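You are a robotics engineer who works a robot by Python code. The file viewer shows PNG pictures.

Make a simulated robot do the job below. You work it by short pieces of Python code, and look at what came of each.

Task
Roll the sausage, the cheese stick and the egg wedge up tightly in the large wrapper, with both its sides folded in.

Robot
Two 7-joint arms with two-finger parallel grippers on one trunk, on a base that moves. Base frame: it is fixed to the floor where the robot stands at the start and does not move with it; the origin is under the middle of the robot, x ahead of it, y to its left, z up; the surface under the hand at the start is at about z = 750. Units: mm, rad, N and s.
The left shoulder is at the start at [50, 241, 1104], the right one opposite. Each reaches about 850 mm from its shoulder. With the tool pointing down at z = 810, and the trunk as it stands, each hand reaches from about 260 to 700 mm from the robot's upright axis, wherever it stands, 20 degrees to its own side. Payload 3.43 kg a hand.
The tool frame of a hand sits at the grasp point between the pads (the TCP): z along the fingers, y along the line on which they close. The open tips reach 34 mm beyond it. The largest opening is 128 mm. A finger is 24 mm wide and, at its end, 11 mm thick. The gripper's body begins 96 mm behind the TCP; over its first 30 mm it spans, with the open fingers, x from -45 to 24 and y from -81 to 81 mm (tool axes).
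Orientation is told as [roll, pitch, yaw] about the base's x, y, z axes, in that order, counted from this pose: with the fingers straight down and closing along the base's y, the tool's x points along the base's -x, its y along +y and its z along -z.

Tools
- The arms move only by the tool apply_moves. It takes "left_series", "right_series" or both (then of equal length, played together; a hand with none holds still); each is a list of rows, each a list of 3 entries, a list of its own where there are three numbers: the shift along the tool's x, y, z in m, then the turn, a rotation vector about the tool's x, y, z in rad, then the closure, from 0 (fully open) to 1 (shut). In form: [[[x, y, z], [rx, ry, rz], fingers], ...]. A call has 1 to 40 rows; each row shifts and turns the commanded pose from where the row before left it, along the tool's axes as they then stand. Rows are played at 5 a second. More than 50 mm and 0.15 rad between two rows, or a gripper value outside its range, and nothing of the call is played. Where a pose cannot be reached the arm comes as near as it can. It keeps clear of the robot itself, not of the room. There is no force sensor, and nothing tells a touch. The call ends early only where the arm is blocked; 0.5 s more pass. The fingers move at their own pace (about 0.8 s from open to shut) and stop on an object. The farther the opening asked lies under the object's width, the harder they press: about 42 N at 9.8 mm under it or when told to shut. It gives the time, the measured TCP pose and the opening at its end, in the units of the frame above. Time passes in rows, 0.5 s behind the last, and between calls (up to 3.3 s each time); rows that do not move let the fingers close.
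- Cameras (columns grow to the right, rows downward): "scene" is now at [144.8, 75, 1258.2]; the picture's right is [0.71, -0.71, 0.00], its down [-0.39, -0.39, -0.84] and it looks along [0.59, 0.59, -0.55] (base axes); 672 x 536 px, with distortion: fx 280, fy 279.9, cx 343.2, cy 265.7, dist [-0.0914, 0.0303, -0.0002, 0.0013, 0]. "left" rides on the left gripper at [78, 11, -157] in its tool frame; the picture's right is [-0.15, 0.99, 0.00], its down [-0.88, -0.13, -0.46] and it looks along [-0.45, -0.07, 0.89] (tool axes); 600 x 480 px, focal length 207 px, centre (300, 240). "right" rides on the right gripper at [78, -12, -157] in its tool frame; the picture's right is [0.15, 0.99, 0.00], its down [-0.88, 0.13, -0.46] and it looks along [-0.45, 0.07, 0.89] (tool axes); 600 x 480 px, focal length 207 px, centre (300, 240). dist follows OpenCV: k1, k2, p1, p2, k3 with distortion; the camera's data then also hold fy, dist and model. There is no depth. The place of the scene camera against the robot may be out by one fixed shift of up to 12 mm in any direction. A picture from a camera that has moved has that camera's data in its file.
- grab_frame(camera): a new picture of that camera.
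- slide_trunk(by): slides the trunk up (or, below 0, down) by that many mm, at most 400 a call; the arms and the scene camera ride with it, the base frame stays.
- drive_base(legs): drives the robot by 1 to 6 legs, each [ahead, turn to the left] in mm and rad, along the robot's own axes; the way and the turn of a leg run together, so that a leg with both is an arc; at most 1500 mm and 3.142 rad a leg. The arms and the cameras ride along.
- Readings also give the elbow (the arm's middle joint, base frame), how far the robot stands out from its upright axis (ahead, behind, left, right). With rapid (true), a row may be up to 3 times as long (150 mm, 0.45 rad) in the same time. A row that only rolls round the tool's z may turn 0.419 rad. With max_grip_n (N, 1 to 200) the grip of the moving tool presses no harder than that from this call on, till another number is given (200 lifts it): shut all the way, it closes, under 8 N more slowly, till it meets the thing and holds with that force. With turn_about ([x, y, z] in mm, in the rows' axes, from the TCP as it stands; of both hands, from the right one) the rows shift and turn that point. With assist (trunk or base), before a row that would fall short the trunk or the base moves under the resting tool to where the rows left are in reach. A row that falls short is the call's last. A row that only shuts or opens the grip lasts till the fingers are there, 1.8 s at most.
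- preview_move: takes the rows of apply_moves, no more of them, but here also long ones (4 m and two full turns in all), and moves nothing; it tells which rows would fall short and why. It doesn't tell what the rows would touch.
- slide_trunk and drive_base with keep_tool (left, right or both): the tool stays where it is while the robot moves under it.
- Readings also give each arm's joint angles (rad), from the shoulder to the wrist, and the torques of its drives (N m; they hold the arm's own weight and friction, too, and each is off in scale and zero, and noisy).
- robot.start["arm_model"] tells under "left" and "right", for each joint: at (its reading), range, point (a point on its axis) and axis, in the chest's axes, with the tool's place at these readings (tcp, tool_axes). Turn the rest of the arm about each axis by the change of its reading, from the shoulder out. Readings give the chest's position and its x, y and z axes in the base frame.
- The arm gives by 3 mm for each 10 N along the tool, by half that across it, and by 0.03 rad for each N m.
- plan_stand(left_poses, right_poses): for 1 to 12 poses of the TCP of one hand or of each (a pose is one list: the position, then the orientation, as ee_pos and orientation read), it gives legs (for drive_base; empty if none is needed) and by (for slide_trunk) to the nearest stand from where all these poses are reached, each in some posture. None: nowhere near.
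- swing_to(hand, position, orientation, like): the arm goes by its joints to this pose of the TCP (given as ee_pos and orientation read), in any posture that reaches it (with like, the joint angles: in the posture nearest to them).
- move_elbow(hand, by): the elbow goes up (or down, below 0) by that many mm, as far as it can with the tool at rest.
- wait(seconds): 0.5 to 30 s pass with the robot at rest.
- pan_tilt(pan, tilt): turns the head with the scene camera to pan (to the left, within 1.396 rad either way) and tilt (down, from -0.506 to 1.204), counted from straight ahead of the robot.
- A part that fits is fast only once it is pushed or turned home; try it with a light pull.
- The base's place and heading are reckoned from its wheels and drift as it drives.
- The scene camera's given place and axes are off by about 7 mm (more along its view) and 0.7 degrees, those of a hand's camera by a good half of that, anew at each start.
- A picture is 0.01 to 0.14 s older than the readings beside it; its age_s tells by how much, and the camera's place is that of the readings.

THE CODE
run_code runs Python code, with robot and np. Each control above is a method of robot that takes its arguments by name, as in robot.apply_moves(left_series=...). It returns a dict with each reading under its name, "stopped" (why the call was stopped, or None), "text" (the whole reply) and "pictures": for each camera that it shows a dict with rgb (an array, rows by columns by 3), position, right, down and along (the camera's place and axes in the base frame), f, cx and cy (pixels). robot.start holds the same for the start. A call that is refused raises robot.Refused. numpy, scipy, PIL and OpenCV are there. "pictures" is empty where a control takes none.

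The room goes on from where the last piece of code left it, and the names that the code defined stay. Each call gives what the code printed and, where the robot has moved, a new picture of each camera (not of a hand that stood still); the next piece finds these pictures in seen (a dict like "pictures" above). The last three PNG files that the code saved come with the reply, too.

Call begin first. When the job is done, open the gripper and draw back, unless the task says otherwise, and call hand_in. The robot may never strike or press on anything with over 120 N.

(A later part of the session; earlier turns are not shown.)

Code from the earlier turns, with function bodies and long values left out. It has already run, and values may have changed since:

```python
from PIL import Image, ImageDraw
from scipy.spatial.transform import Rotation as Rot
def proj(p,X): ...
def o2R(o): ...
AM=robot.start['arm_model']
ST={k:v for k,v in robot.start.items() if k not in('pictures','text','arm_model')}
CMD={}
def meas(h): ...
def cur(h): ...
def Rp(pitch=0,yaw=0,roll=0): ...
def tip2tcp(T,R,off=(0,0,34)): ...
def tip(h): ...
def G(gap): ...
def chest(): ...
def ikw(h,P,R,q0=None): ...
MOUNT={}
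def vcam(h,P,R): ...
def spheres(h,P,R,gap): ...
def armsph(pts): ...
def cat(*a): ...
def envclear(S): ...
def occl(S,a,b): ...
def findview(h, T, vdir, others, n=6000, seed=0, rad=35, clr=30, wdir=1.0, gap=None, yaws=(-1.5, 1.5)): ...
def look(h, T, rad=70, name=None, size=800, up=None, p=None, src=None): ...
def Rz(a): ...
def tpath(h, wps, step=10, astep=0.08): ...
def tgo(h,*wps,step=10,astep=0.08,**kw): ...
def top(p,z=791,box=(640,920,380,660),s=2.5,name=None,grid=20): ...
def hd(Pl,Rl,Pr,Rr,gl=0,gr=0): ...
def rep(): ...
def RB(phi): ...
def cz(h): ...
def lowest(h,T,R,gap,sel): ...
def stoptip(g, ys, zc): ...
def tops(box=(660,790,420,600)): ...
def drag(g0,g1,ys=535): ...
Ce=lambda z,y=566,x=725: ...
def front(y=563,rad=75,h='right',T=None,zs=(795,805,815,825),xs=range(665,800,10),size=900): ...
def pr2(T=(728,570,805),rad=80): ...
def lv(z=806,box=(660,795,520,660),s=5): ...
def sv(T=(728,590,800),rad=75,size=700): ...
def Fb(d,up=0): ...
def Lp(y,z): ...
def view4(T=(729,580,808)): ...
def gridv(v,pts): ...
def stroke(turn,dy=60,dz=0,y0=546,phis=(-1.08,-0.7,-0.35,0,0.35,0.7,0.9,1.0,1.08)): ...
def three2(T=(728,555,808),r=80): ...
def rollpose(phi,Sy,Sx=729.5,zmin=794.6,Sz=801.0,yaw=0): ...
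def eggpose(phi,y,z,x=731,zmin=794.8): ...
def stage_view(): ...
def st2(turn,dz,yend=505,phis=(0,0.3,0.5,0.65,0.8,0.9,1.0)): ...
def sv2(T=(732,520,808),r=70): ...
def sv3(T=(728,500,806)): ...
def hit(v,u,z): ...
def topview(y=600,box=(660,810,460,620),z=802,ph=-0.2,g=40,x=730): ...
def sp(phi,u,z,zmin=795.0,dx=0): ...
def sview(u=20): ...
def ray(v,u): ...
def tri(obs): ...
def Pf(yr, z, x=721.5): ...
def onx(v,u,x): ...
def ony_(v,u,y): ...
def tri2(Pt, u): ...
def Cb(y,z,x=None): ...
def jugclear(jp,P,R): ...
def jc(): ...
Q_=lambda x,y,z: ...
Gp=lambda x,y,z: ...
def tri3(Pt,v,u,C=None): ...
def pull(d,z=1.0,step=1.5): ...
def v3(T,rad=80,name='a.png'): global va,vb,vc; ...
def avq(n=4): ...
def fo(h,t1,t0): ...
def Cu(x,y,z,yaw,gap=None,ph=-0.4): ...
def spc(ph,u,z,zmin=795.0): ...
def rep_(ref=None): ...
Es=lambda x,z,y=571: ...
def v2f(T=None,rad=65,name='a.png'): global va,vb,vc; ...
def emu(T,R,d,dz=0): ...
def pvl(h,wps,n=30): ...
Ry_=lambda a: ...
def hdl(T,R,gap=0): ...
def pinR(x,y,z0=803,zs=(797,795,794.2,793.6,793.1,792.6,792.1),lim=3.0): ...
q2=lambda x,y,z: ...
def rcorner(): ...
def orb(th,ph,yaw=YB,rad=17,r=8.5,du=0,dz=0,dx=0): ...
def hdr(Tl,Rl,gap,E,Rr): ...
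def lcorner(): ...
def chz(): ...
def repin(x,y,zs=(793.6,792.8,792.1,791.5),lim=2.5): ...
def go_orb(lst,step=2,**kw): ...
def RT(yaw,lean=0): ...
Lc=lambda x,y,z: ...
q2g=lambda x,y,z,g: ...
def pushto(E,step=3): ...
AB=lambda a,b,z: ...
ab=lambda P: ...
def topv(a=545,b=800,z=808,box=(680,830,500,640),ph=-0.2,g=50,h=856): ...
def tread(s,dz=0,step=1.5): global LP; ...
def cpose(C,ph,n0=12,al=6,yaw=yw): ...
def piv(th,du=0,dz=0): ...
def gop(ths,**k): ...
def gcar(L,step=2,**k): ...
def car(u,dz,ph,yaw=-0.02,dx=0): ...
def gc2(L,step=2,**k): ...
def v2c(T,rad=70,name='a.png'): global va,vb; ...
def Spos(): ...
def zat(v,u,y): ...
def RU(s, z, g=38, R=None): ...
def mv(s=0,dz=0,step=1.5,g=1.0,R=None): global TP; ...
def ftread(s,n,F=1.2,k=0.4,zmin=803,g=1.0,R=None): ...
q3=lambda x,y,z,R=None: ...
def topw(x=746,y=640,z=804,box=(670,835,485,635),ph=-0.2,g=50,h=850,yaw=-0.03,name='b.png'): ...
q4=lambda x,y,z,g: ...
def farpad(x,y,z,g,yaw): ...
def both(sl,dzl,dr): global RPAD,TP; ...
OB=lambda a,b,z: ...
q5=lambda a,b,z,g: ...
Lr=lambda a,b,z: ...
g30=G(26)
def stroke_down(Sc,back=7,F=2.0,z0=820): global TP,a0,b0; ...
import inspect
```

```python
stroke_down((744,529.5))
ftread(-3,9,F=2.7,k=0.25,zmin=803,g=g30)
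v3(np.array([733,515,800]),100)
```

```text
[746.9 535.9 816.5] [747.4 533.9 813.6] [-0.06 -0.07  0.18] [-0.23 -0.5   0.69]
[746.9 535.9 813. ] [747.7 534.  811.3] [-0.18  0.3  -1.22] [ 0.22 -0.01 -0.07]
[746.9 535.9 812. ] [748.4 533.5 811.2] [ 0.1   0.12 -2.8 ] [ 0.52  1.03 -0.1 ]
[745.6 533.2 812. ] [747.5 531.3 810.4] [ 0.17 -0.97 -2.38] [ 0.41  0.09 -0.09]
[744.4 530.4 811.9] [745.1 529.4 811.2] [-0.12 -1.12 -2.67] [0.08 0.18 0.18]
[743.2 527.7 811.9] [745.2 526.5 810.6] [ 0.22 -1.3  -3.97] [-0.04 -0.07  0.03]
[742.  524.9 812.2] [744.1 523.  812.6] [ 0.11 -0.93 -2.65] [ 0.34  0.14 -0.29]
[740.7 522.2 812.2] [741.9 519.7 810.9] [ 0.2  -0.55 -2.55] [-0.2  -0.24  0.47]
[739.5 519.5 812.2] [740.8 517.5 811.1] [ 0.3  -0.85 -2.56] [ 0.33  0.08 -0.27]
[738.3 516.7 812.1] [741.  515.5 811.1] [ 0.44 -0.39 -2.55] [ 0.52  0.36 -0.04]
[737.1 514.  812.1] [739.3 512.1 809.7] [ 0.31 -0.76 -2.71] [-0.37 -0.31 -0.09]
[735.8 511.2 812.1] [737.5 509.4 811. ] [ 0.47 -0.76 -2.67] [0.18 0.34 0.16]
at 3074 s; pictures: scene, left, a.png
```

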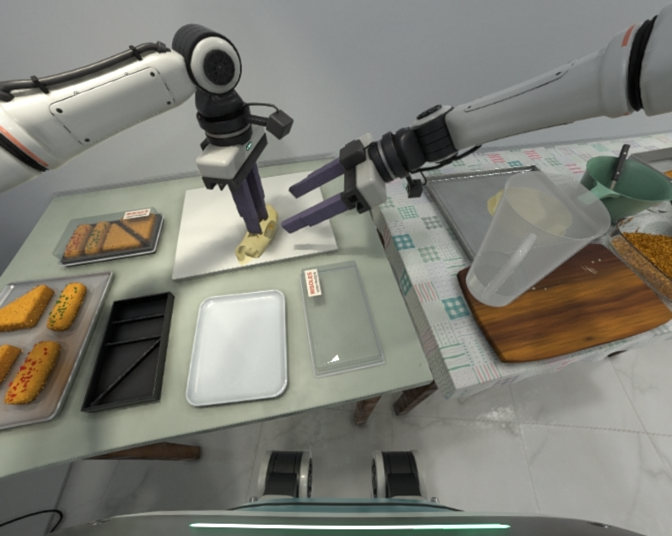

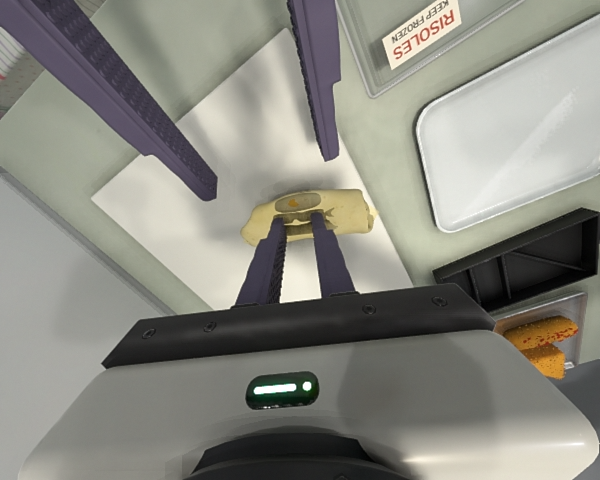

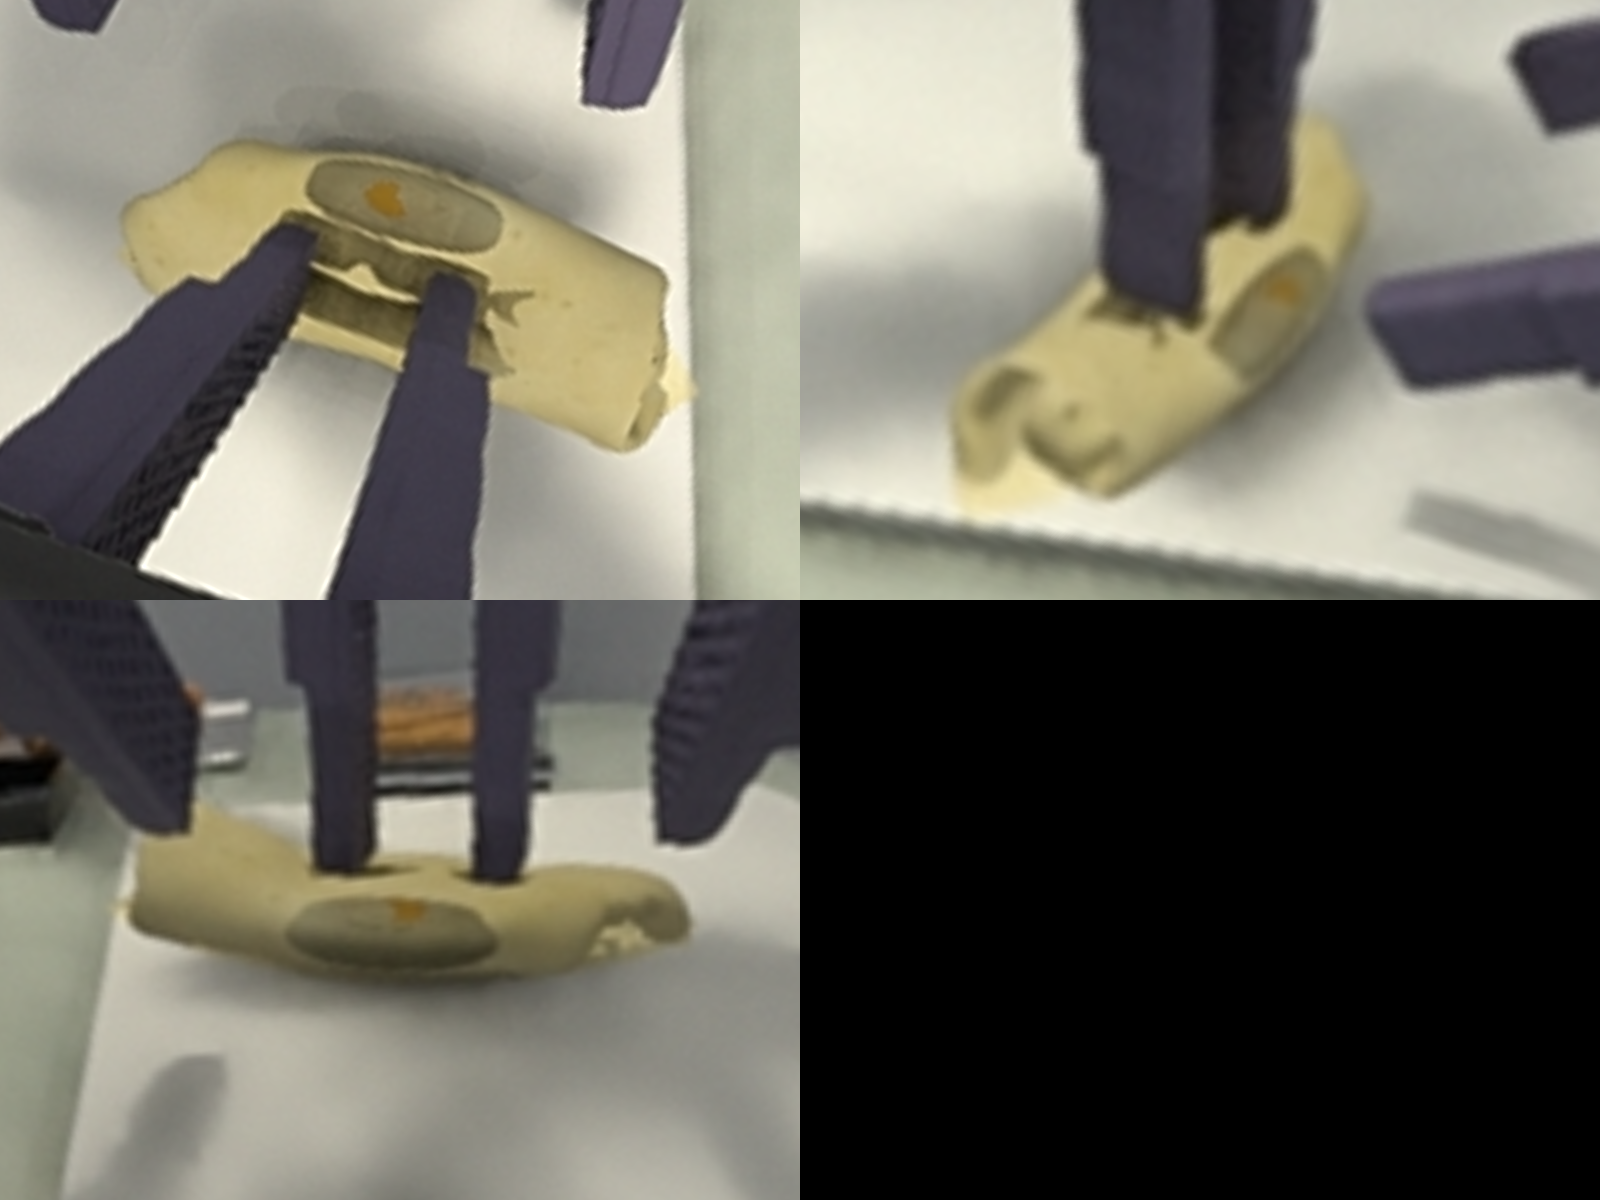

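```python
mv(0,8,g=g30); mv(0,15,g=g30)
pl=topw(740,570,805,(655,825,445,585),yaw=-0.35)
v3(np.array([733,515,800]),100)
```

```text
[735.8 511.2 820.1] [738.  508.3 818.2] [-0.09 -0.64 -0.2 ] [-0.32 -0.05  0.07]
[735.8 511.2 835.1] [736.9 508.7 831.7] [ 0.13 -0.53 -0.47] [-0.75 -0.46  0.62]
[ 715.  533. 1056.]
at 3080 s; pictures: scene, left, b.png, a.png
```

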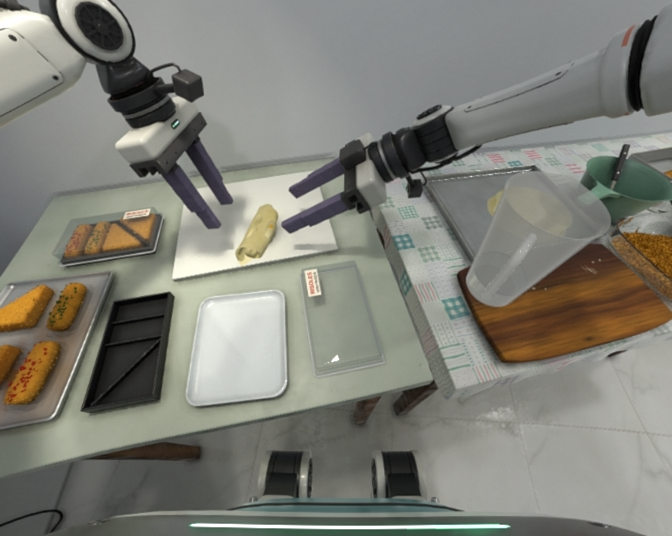

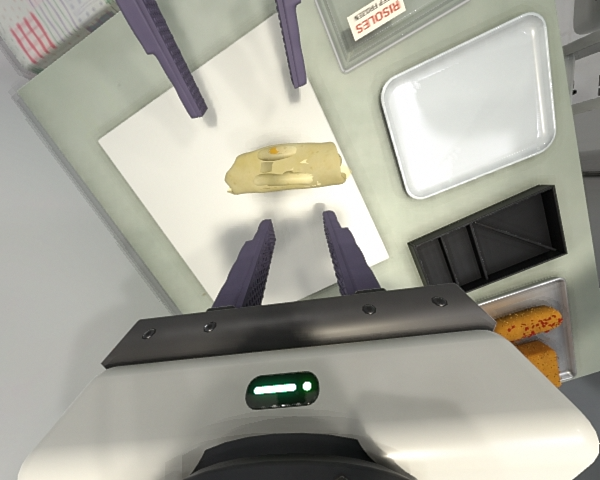

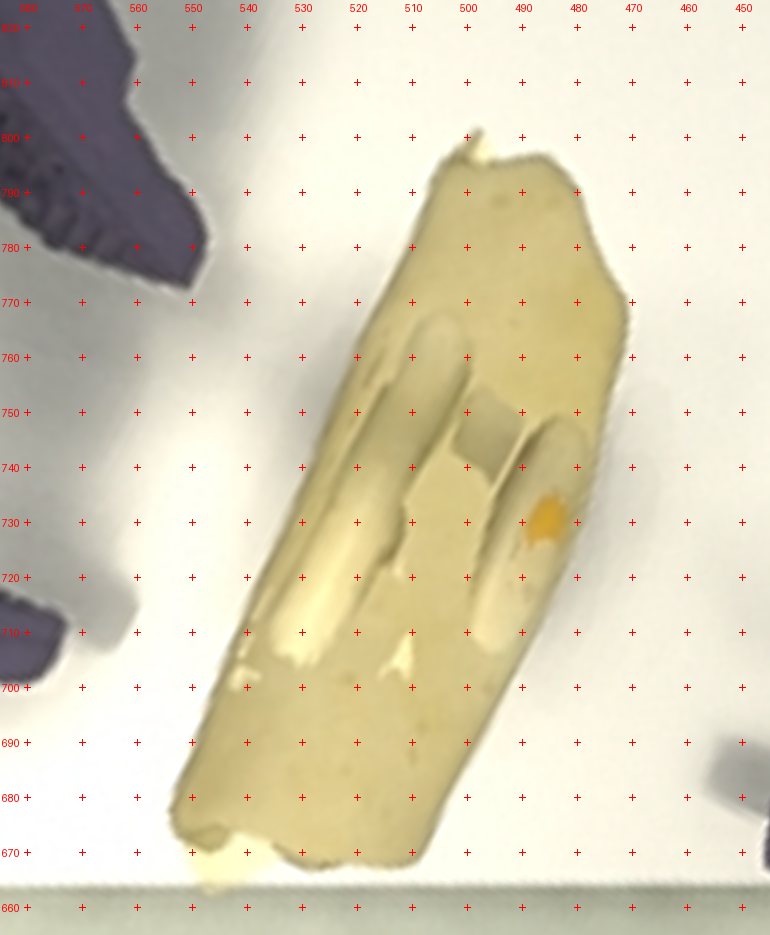

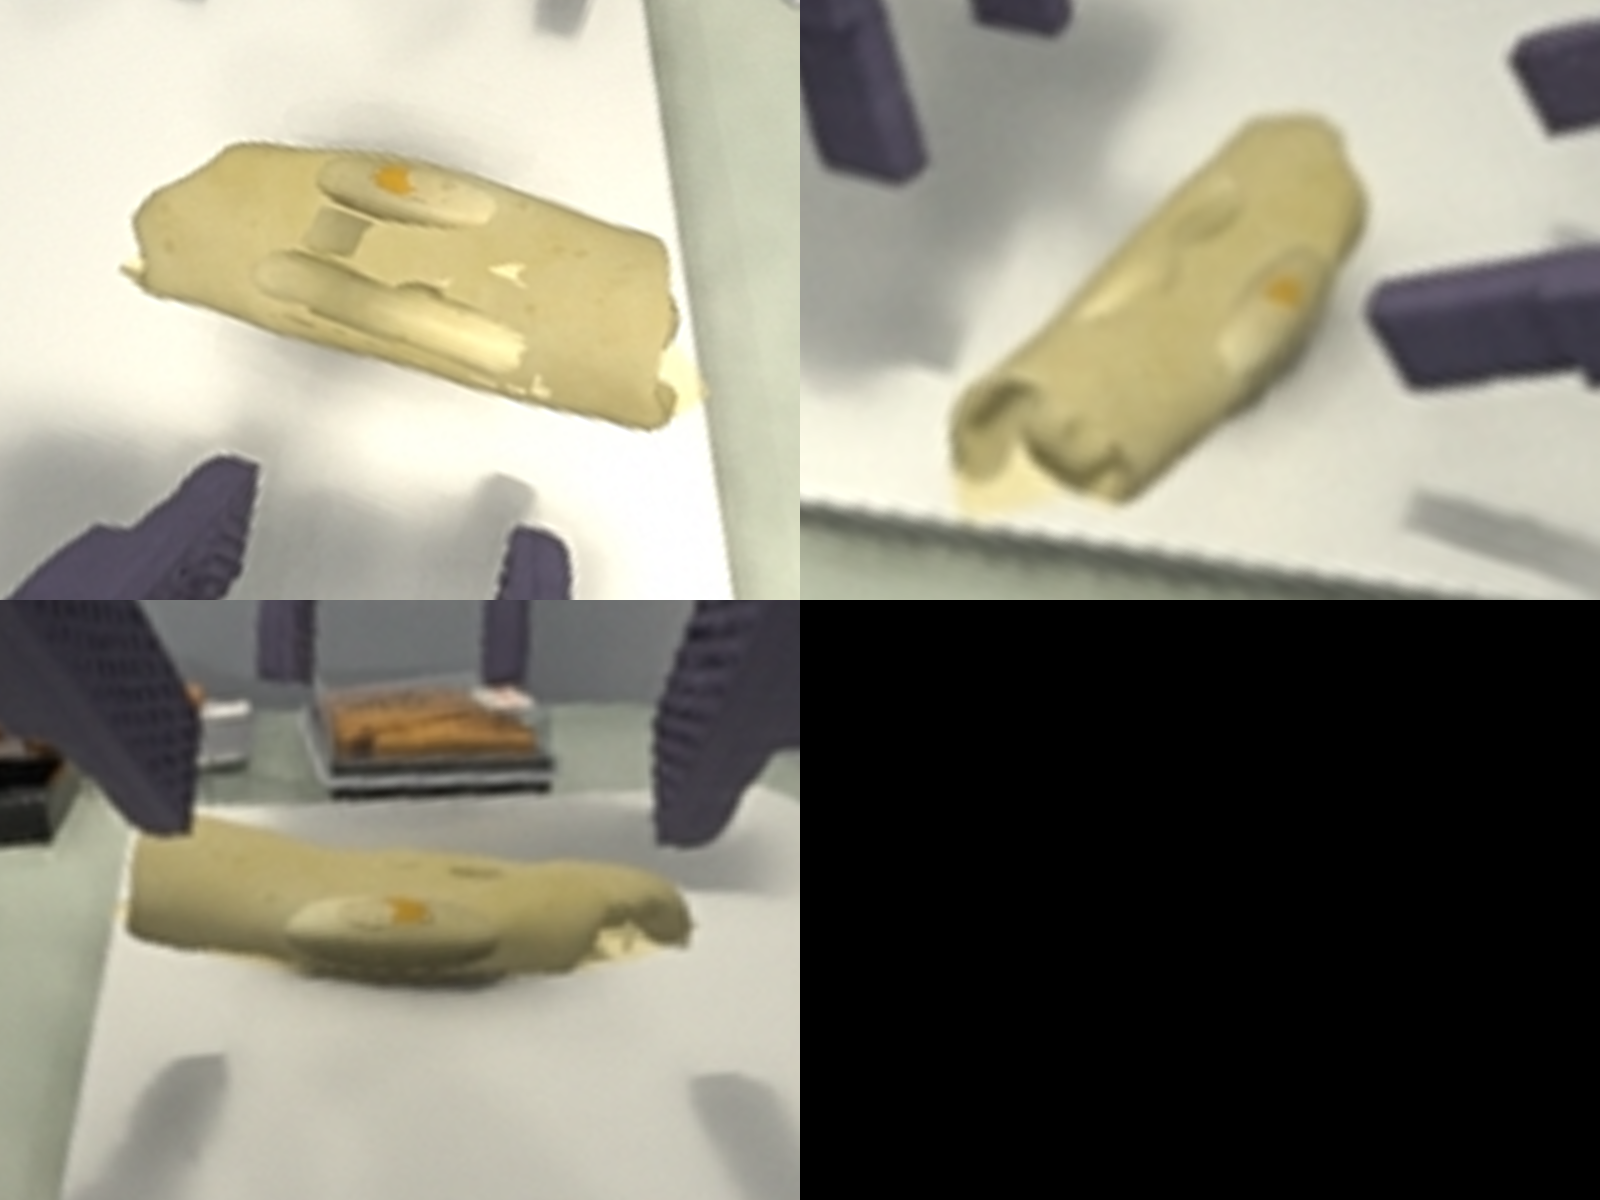

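```python
print(robot.start.keys())
ps=robot.start['pictures']
print(ps.keys())
Image.fromarray(ps['scene']['rgb']).resize((1344,1072),Image.BICUBIC).save('a.png')
top(ps['scene'],792,(640,930,360,690),3,None,20).save('b.png')
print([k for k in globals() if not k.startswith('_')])
```

```text
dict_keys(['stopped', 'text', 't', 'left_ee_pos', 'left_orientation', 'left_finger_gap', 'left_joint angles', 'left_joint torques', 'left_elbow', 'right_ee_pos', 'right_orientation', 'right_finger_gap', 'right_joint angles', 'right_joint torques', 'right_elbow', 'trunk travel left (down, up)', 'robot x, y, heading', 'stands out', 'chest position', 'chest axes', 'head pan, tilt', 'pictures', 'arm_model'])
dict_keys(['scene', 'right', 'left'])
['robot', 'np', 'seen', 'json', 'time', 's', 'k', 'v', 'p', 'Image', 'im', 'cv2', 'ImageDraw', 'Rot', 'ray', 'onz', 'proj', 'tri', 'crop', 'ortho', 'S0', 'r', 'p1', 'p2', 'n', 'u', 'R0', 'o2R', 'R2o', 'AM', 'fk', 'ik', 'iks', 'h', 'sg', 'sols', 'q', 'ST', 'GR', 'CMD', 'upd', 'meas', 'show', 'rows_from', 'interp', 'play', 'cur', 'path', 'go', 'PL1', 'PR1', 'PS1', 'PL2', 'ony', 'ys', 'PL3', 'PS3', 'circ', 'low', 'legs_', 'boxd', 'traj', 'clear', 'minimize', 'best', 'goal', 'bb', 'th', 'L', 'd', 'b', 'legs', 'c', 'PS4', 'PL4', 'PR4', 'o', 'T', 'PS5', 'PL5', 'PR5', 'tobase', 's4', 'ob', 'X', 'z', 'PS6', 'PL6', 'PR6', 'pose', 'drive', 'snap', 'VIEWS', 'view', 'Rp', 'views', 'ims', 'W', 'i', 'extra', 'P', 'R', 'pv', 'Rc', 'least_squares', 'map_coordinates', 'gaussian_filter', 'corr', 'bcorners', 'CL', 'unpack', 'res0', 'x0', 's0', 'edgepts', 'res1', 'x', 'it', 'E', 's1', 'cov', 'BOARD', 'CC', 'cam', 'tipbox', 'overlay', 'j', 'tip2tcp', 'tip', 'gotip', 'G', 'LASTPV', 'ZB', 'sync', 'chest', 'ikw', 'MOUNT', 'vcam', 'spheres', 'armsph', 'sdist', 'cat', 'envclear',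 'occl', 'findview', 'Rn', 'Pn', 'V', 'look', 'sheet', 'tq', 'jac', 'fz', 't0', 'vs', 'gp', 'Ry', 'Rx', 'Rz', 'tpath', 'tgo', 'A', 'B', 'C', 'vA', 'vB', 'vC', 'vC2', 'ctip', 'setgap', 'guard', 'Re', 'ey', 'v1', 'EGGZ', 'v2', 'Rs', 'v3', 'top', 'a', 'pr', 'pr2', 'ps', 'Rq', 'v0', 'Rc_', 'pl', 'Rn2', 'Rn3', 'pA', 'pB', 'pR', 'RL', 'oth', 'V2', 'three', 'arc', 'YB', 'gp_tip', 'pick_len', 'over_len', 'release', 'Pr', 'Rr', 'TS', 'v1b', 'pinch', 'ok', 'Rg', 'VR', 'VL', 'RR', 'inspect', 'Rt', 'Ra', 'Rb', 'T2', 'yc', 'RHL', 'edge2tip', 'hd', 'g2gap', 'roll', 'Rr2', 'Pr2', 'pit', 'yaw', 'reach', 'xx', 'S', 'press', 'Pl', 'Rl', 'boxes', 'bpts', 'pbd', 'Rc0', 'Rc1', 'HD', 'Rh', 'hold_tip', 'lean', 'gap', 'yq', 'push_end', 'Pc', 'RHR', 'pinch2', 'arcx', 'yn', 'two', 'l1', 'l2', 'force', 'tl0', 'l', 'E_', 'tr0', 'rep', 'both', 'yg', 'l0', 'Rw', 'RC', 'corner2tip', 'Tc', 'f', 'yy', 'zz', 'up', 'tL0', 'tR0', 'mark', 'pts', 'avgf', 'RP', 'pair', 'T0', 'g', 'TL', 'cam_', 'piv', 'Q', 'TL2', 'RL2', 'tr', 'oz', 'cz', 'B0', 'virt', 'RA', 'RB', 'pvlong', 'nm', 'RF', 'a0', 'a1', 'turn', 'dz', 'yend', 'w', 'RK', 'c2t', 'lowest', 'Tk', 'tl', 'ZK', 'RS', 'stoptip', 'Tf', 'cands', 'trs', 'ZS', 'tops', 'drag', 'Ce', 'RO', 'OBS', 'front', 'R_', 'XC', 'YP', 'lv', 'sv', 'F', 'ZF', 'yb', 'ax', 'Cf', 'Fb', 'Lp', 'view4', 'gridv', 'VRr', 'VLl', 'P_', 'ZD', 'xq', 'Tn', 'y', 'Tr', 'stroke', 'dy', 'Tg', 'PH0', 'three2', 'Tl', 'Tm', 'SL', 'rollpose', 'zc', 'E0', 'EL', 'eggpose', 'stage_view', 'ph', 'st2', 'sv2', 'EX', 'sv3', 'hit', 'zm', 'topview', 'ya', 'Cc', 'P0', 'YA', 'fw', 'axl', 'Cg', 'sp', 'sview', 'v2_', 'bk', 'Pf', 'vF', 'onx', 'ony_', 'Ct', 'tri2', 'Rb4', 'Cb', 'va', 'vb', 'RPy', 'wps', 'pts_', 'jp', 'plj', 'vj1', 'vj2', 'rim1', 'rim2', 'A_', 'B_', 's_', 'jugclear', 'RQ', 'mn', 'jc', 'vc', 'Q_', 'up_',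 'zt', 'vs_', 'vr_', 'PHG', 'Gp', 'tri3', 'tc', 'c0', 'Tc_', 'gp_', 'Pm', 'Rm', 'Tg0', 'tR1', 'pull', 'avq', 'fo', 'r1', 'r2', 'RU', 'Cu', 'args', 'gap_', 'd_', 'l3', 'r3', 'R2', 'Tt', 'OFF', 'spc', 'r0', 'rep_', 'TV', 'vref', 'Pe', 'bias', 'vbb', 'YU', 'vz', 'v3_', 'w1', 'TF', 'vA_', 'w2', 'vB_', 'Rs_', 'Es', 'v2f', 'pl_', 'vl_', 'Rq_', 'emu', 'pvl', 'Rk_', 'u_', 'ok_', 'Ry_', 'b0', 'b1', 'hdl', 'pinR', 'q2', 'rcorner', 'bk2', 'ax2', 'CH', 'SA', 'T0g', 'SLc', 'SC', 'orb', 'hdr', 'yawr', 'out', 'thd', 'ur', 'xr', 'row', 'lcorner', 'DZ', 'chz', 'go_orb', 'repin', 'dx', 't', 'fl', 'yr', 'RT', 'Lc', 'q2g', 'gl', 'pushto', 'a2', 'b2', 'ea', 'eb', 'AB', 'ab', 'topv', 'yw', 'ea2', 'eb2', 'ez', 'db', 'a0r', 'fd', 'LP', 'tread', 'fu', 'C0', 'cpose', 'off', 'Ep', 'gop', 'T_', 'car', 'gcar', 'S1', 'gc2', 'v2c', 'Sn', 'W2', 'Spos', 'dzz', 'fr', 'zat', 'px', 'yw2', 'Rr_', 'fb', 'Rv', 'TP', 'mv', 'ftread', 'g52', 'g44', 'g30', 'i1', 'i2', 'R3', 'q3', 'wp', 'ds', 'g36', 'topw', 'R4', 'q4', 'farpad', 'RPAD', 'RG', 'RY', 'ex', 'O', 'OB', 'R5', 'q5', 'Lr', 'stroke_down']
at 3080 s; pictures: a.png, b.png
```

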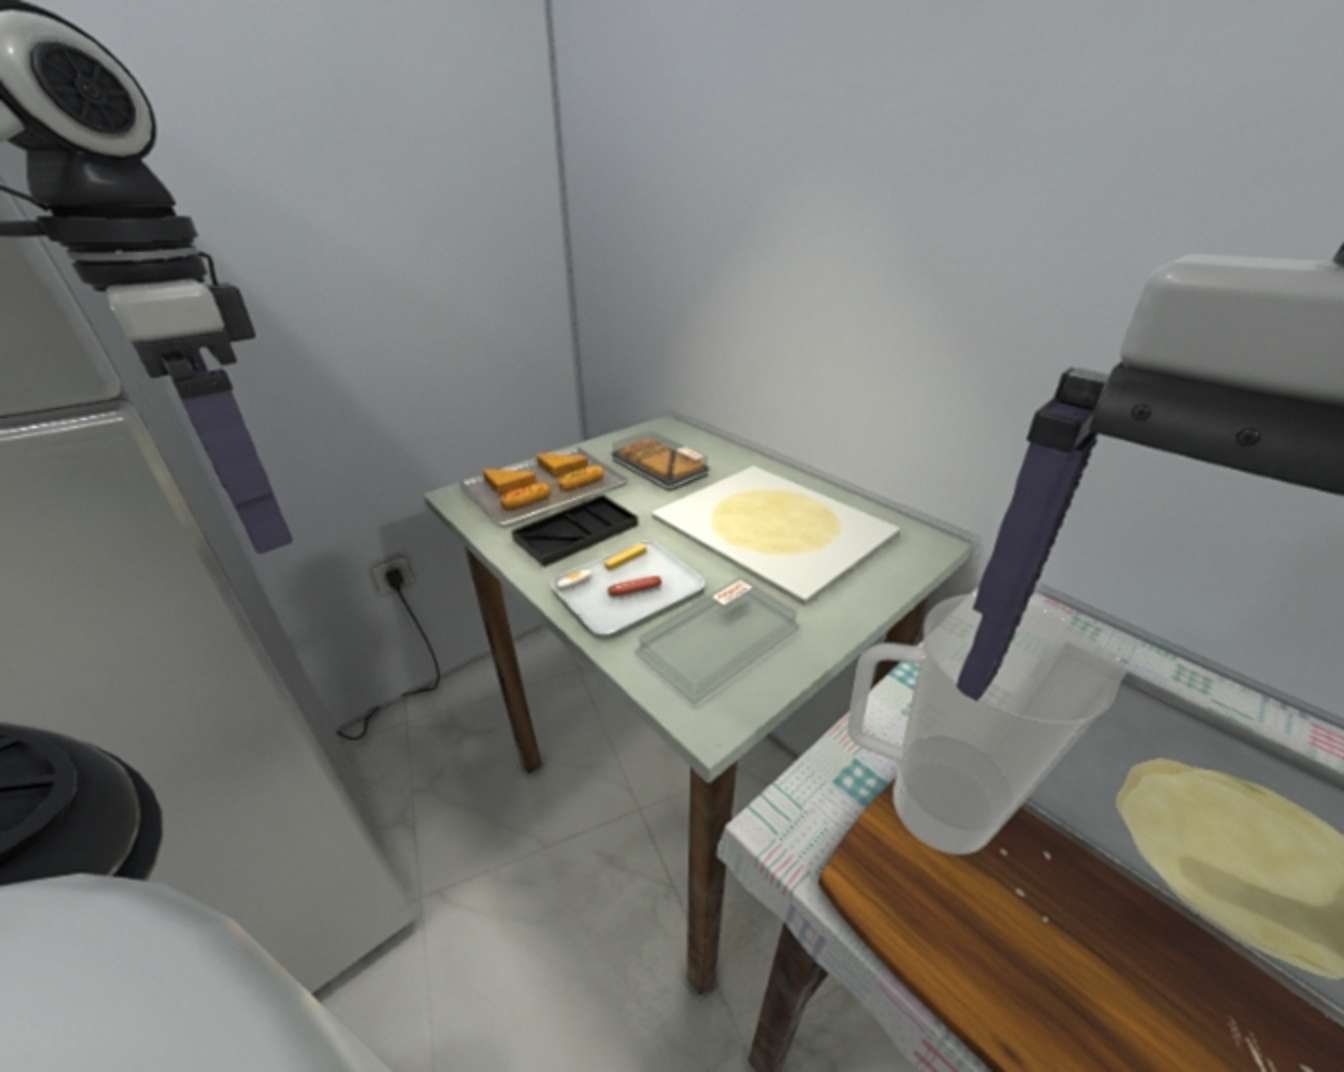

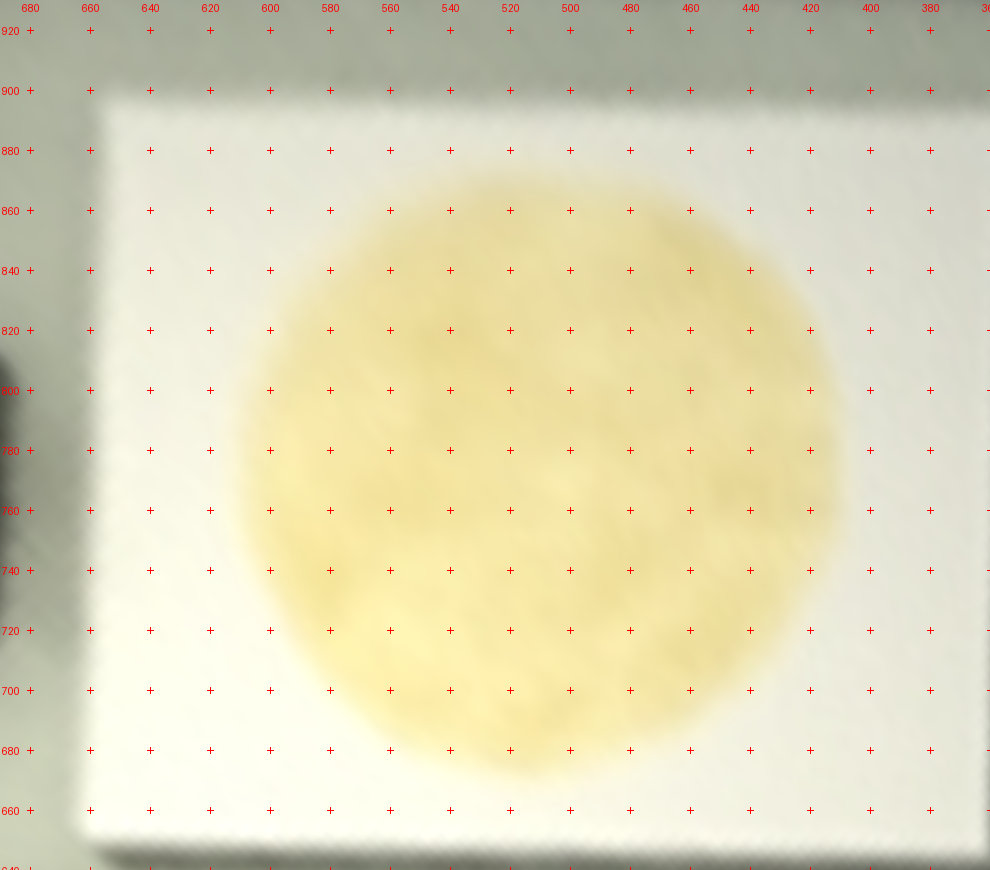

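```python
print(chest(), ST['left_joint angles'], [j['range'] for j in AM['left']['joints']] if 'joints' in AM['left'] else AM['left'].keys())
```

```text
(array([ 174.5,  480. , 1089.7]), array([[ 0.971,  0.237,  0.   ],
       [-0.237,  0.971, -0.   ],
       [-0.   ,  0.   ,  1.   ]])) [1.388, 0.738, -1.215, 1.44, 1.574, -1.672, 2.147] dict_keys(['at', 'range', 'point', 'axis', 'slides', 'tcp', 'tool_axes'])
at 3080 s; pictures: none, as the robot has not moved
```

```python
print(AM['left']['range'])
ax=np.array([0.92,-0.39,0])
oth=[(*meas('right'),80)]
Tn=np.array([680,530,805.]); Tf=np.array([785,488,803.])
vn=findview('left',Tn,-ax+[0,0,0.35],oth,n=12000,rad=35,gap=128,yaws=(-1.0,1.2),wdir=2.5)
vf=findview('left',Tf,ax+[0,0,0.45],oth,n=12000,rad=35,gap=128,yaws=(0.5,3.1),wdir=2.5)
```

```text
[[-1.15192, 2.96706], [-0.40143, 2.56563], [-2.56563, 2.56563], [0.03491, 2.51327], [-2.86234, 2.86234], [-2.00713, 2.00713], [-3.00197, 3.00197]]
view [774.134 561.282 856.498] [-0.2   -1.074  0.109] D 115 uv [198.148 127.202] q [ 1.342  0.89  -1.749  2.121  0.136 -1.32   1.8  ]
none 40
at 3080 s; pictures: none, as the robot has not moved
```

```python
Pn_,Rn_=vn
Tn_=Pn_+Rn_@np.array([0,0,34.])
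Pc_,Rc_=cur('left'); Tc_=tip('left')
wps=[(Tc_+[0,20,60],Rc_,0.0),(Tn_+[0,20,70],Rn_,0.0),(Tn_+[0,0,12],Rn_,0.0)]
print(pvl('left',wps))
pts=tpath('left',wps,15,0.1)
print(min(envclear(spheres('left',P,R,128)) for P,R,g in pts), min(hd(P,R,*meas('right'),128,80) for P,R,g in pts))
```

```text
19 rows: every row is in reach
21.151968891711363 33.10424618352452
at 3080 s; pictures: scene
```

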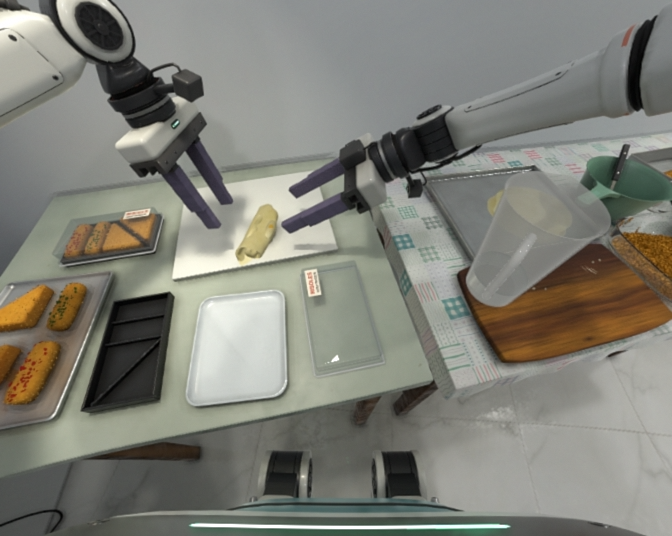

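```python
wps=[(w[0],w[1],G(60)) for w in wps]
tgo('left',*wps,step=15,astep=0.1,tol=12)
vN=look('left',Tn,45,'a.png',size=1000)
print(vN['position'])
```

```text
[595.942 582.344 868.765]
at 3086 s; pictures: scene, left, a.png
```

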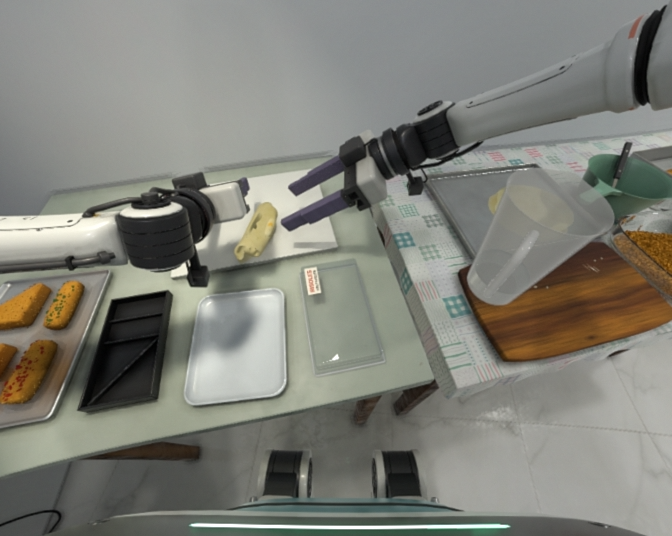

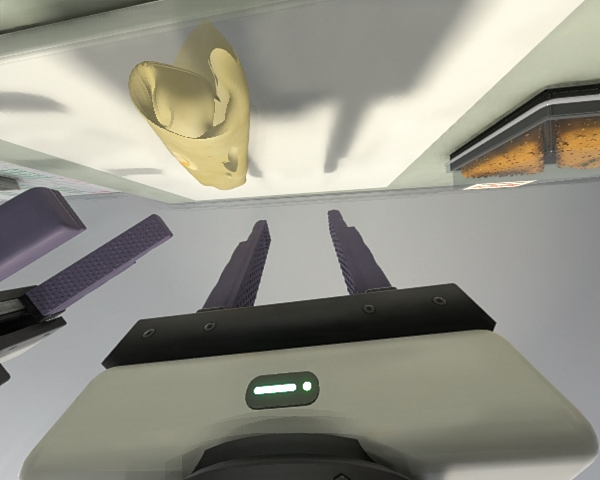

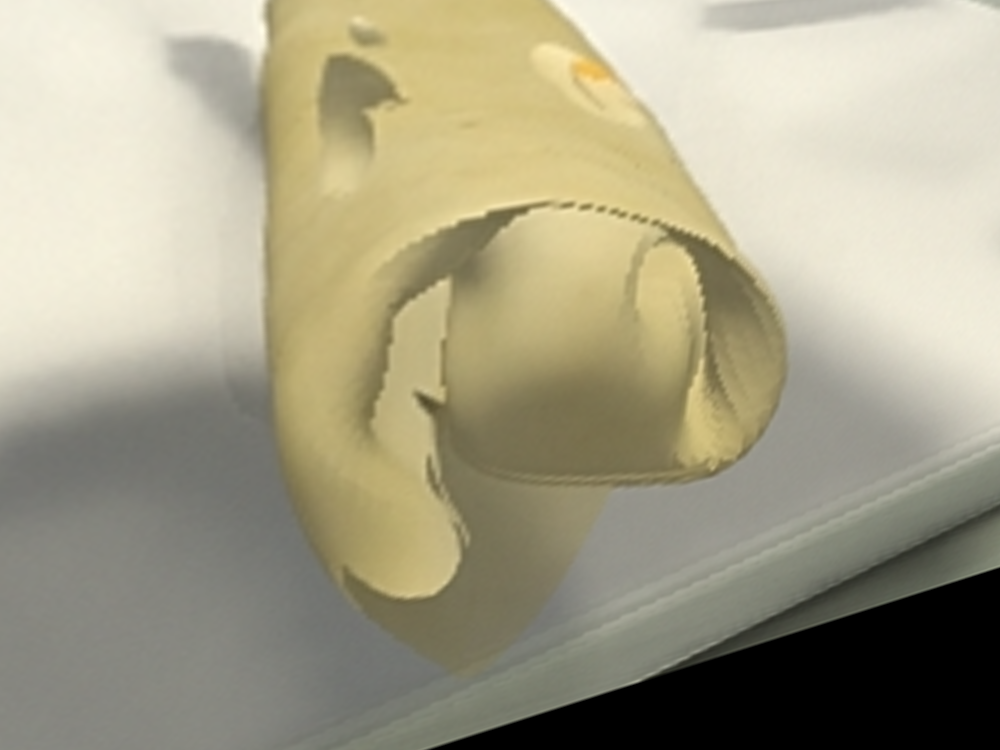

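```python
Rup=Rz(-0.35)@RB(-0.2)
tgo('left',(Tn_+[0,20,70],Rn_,G(60)),(np.array([745,600,900.]),Rup,G(60)),step=15,astep=0.1,tol=12)
oth=[(*meas('right'),80)]
rs=np.random.RandomState(1); best=[]
rg=np.array(AM['left']['range'])
OS=cat(spheres('right',*meas('right'),80))
for yaw in np.arange(1.3,3.0,0.15):
  for pit in (-0.6,-0.3,0,0.3,0.5):
    for rol in (-0.6,-0.3,0,0.3,0.6):
      R=o2R([rol,pit,yaw])
      for D in (150,200):
        for el in (0.5,0.7,0.9):
          for az in (-0.9,-0.6,-0.3):
            d=np.array([np.cos(el)*np.cos(az),np.cos(el)*np.sin(az),np.sin(el)]); C=Tf+D*d; P=C-R@MOUNT['left'][0]; v=vcam('left',P,R)
            dep=(Tf-C)@v['along']
            if dep<60: continue
            u,w=proj(v,Tf)[0]
            if not(40<u<560 and 30<w<255): continue
            S=spheres('left',P,R,128)
            if envclear(S)<-10: continue
            if occl((S[0][:10],S[1][:10]),C,Tf)<10: continue
            best.append((el+abs(az+0.5)*0.5+D/600,yaw,pit,rol,D,el,az,P,R))
best.sort(key=lambda b:b[0]); print(len(best))
k=0
for b_ in best[:150]:
    q,e,pts=ikw('left',b_[7],b_[8])
    if e<2e-3 and q[3]>0.3 and (np.minimum(q-rg[:,0],rg[:,1]-q)>0.08).all():
        print(np.round(b_[:7],2),np.round(b_[7]),np.round(q,2),envclear(armsph(pts))); k+=1
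        if k>8: break
```

```text
164
at 3091 s; pictures: scene, left
```

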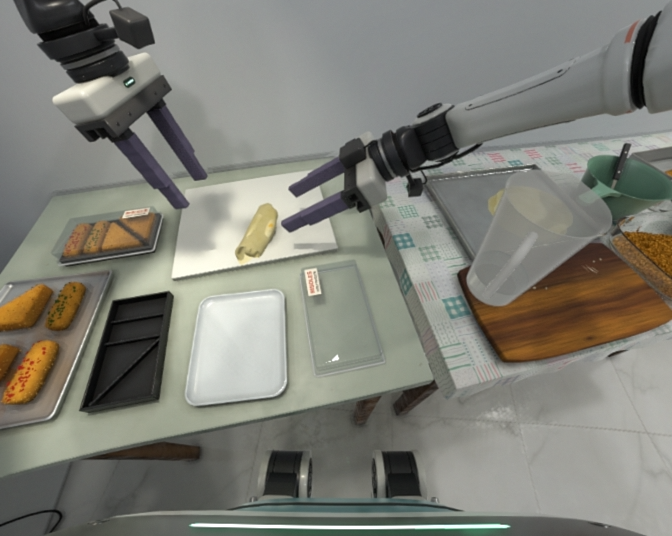

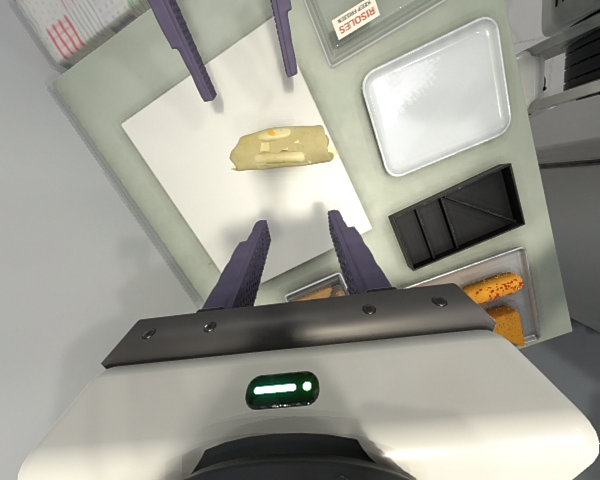

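```python
yw_=-0.39
ex=np.array([np.cos(yw_),np.sin(yw_),0]); eb=np.array([-np.sin(yw_),np.cos(yw_),0]); fb=eb.copy(); O=np.array([737,504,0.])
def Rax(u,t): return Rot.from_rotvec(np.array(u)*t).as_matrix()
def LQ(a,b,z,gap,tilt,ph=-0.15):
    # pose of left hand given the near pad's tip point (a,b,z)
    R=Rax(eb,-tilt)@Rz(yw_)@RB(ph)
    yv=R[:,1]*np.sign(R[:,1]@ex)
    return (OB(a,b,z)+yv*gap/2,R,G(gap))
for a,tilt in ((-97,0.3),(-80,0.3),(-60,0.3),(-60,0.15),(-60,0)):
    T,R,g=LQ(a,10,795,128,tilt); Tr,Rr,gr=q5(-5,-4,811,26)
    print(np.round(T),np.round(R[:,2],2),round(hd(tip2tcp(T,R),R,tip2tcp(Tr,Rr),Rr,128,26),1), ikw('left',tip2tcp(T,R),R)[1])
q,e,pts=ikw('right',tip2tcp(Tr,Rr),Rr); print(e,jugclear(pts,tip2tcp(Tr,Rr),Rr))
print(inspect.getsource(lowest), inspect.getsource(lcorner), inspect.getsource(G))
```

```text
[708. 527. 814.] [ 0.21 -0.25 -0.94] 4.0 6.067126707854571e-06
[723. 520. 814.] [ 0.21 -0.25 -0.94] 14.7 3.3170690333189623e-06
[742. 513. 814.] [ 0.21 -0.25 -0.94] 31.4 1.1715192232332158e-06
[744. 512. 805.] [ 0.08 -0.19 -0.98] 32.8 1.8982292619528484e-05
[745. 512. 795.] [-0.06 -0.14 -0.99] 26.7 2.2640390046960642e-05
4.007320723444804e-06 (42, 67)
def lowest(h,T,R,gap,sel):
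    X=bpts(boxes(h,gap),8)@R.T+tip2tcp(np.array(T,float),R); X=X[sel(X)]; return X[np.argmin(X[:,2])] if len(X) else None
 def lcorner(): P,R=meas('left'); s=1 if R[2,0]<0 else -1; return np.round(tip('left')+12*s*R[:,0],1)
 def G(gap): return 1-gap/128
at 3091 s; pictures: none, as the robot has not moved
```

```python
for a,tilt in ((-97,0.3),(-80,0.3),(-60,0.3),(-60,0.15),(-60,0)):
    T,R,g=LQ(a,10,795,128,tilt,ph=0); Tr,Rr,gr=q5(-11,-5,811,20)
    print(np.round(T),round(hd(tip2tcp(T,R),R,tip2tcp(Tr,Rr),Rr,128,20),1))
CMD.pop('right',None)
tgo('right',q5(-8,-45,840,20),q5(-11,-5,832,20),step=8,tol=8)
print(jc(),rcorner())
tgo('right',q5(-11,-5,820,20),step=4,tol=8)
a0,b0=avq(3)
zr=820
for i in range(12):
    zr-=1.5
    tgo('right',q5(-11,-5,zr,20),step=2,tol=8,check=False); a1,b1=avq(1); f=fo('right',b1,b0); print(zr,rcorner(),f)
    if f[2]<-2.5: break
v3(np.array([733,508,800]),100)
```

```text
[708. 527. 814.] 9.4
[723. 520. 814.] 20.9
[742. 513. 814.] 27.3
[744. 512. 805.] 28.4
[745. 512. 795.] 21.2
((54, 67), array([ 455.,  143., 1163.]), array([644., 298., 988.])) [725.2 503.7 832.7]
818.5 [725.5 502.9 819.1] [-1.05 -1.13  0.64]
817.0 [725.5 502.5 817.4] [-0.88 -0.15  0.16]
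815.5 [725.8 503.3 815.8] [ 0.03  0.4  -0.04]
814.0 [725.9 503.6 815. ] [-0.05  0.1   0.09]
812.5 [725.  503.  812.4] [-0.62  0.36 -0.1 ]
811.0 [725.7 502.4 811.1] [-0.52 -0.72  0.45]
809.5 [726.7 502.8 809.5] [-1.25 -1.15  1.3 ]
808.0 [726.3 503.3 808.5] [-0.34 -0.91 -0.1 ]
806.5 [726.2 502.9 807.2] [-1.54 -0.8  -1.77]
805.0 [726.3 503.  806.9] [-0.14 -0.21 -4.39]
at 3106 s; pictures: scene, right, a.png
```

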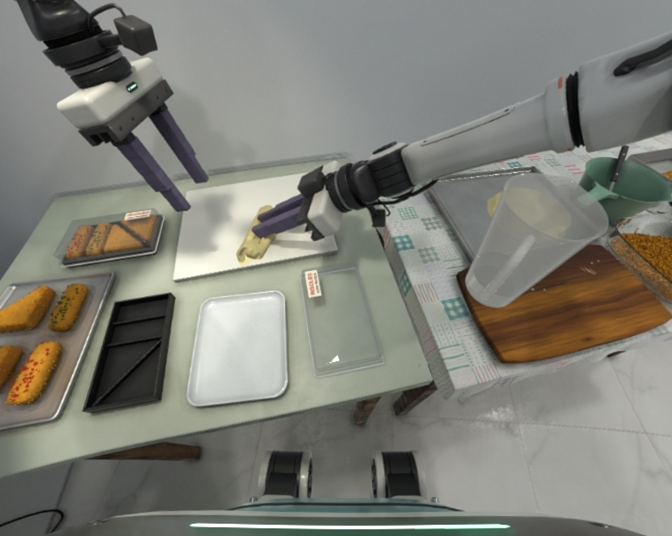

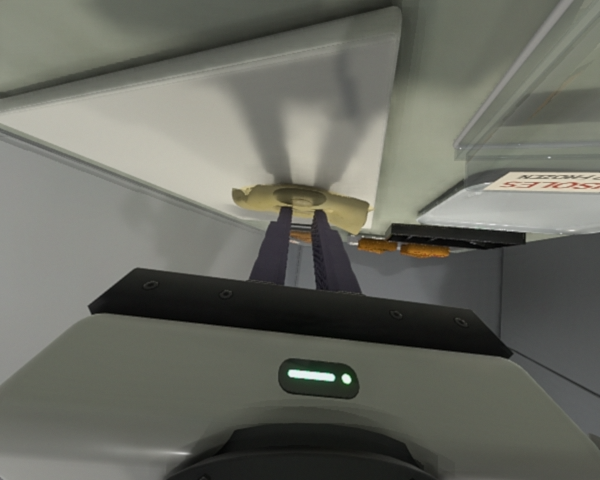

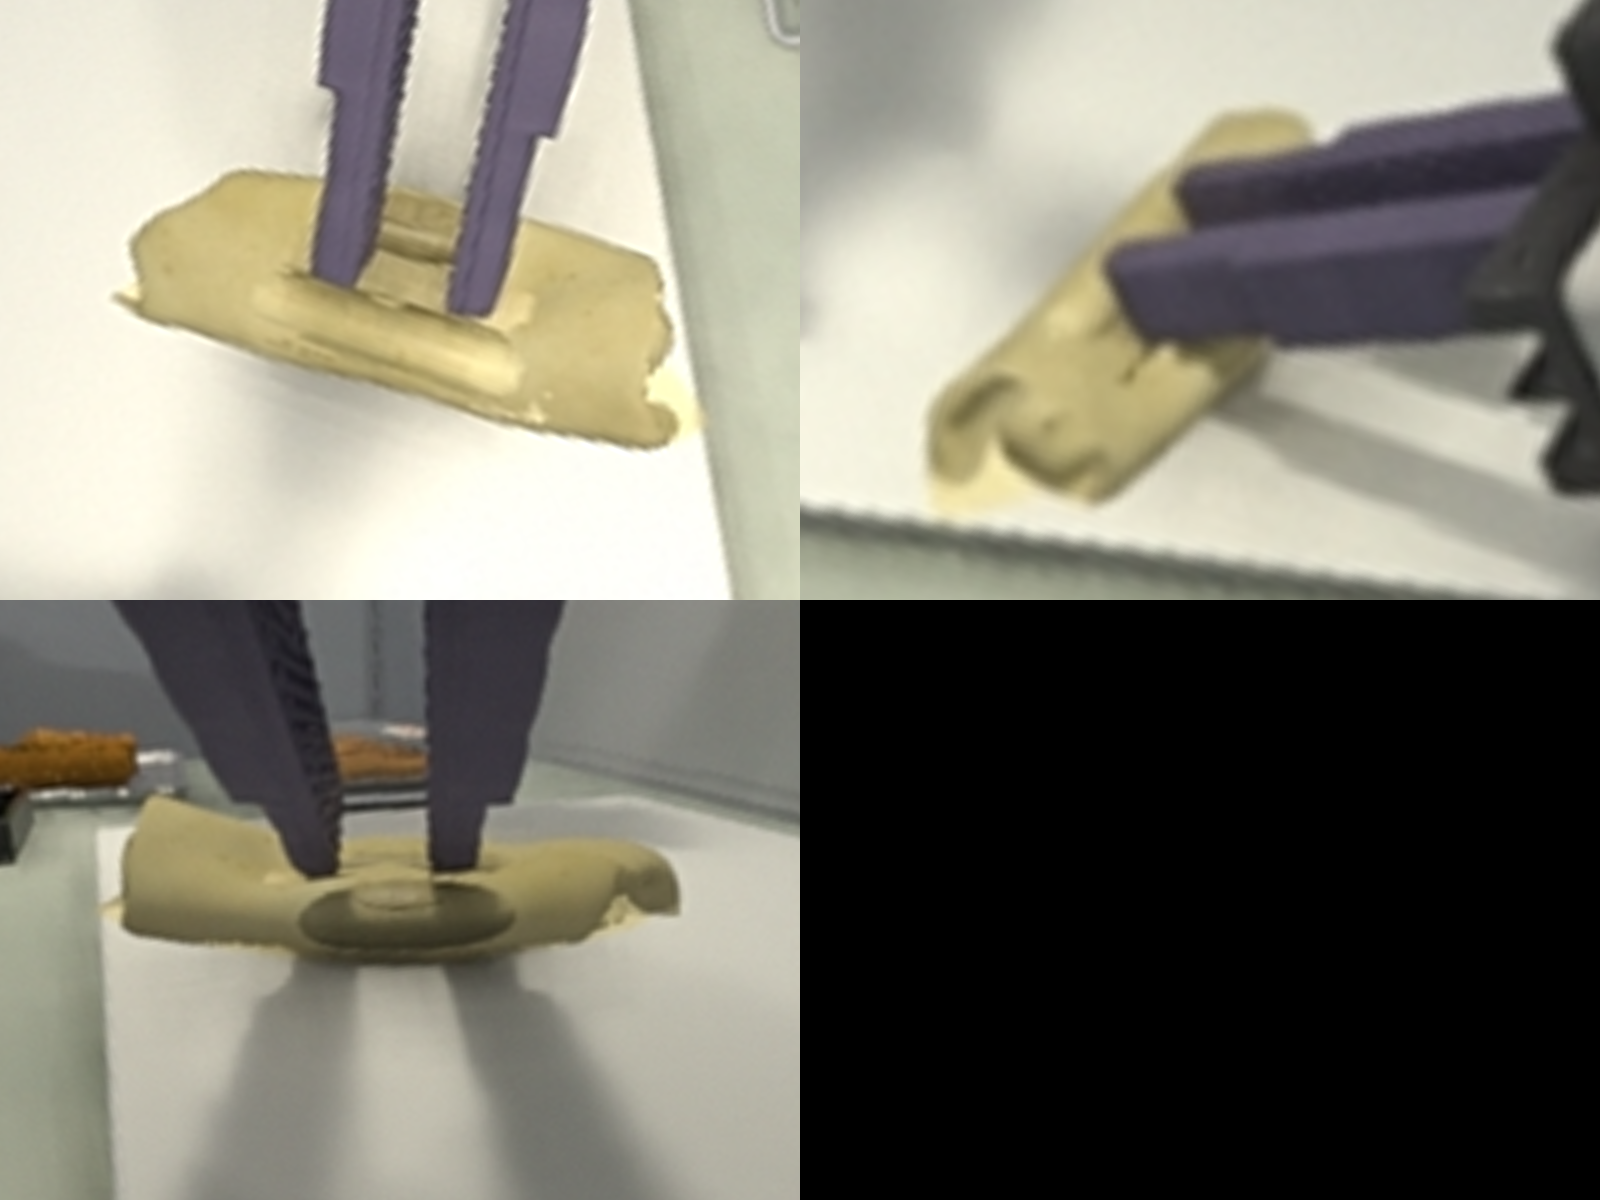

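```python
def LQ2(a,b,z,gap=14,tilt=0.3,dyaw=0):
    R=Rz(dyaw)@Rax(eb,tilt)@Rz(yw_)@Rp(0,0)
    xv=R[:,0]*np.sign(R[:,0]@ex)
    return (OB(a,b,z)-12*xv,R,G(gap))
for a in (-97,-80,-60,-50):
    T,R,g=LQ2(a,4,794); print(np.round(T),np.round(R[:,2],2),round(hd(tip2tcp(T,R),R,*meas('right'),14,20),1), ikw('left',tip2tcp(T,R),R)[:2])
wps=[LQ2(-100,40,890),LQ2(-100,4,840)]
print(pvl('left',wps))
tgo('left',*wps,step=12,tol=10)
v3(OB(-65,0,805),70)
```

```text
[638. 549. 798.] [-0.27  0.11 -0.96] 7.6 (array([ 1.366,  0.568, -1.391,  1.515,  1.612, -1.84 ,  0.812]), np.float64(4.495614909329374e-06))
[654. 542. 798.] [-0.27  0.11 -0.96] 7.4 (array([ 1.379,  0.526, -1.398,  1.426,  1.602, -1.842,  0.764]), np.float64(1.216037006655658e-05))
[672. 535. 798.] [-0.27  0.11 -0.96] 1.3 (array([ 1.394,  0.473, -1.405,  1.314,  1.591, -1.844,  0.704]), np.float64(3.031052191172142e-05))
[682. 531. 798.] [-0.27  0.11 -0.96] -6.1 (array([ 1.402,  0.444, -1.41 ,  1.254,  1.584, -1.844,  0.673]), np.float64(4.4525163745575806e-05))
15 rows: every row is in reach
at 3112 s; pictures: scene, left, a.png
```

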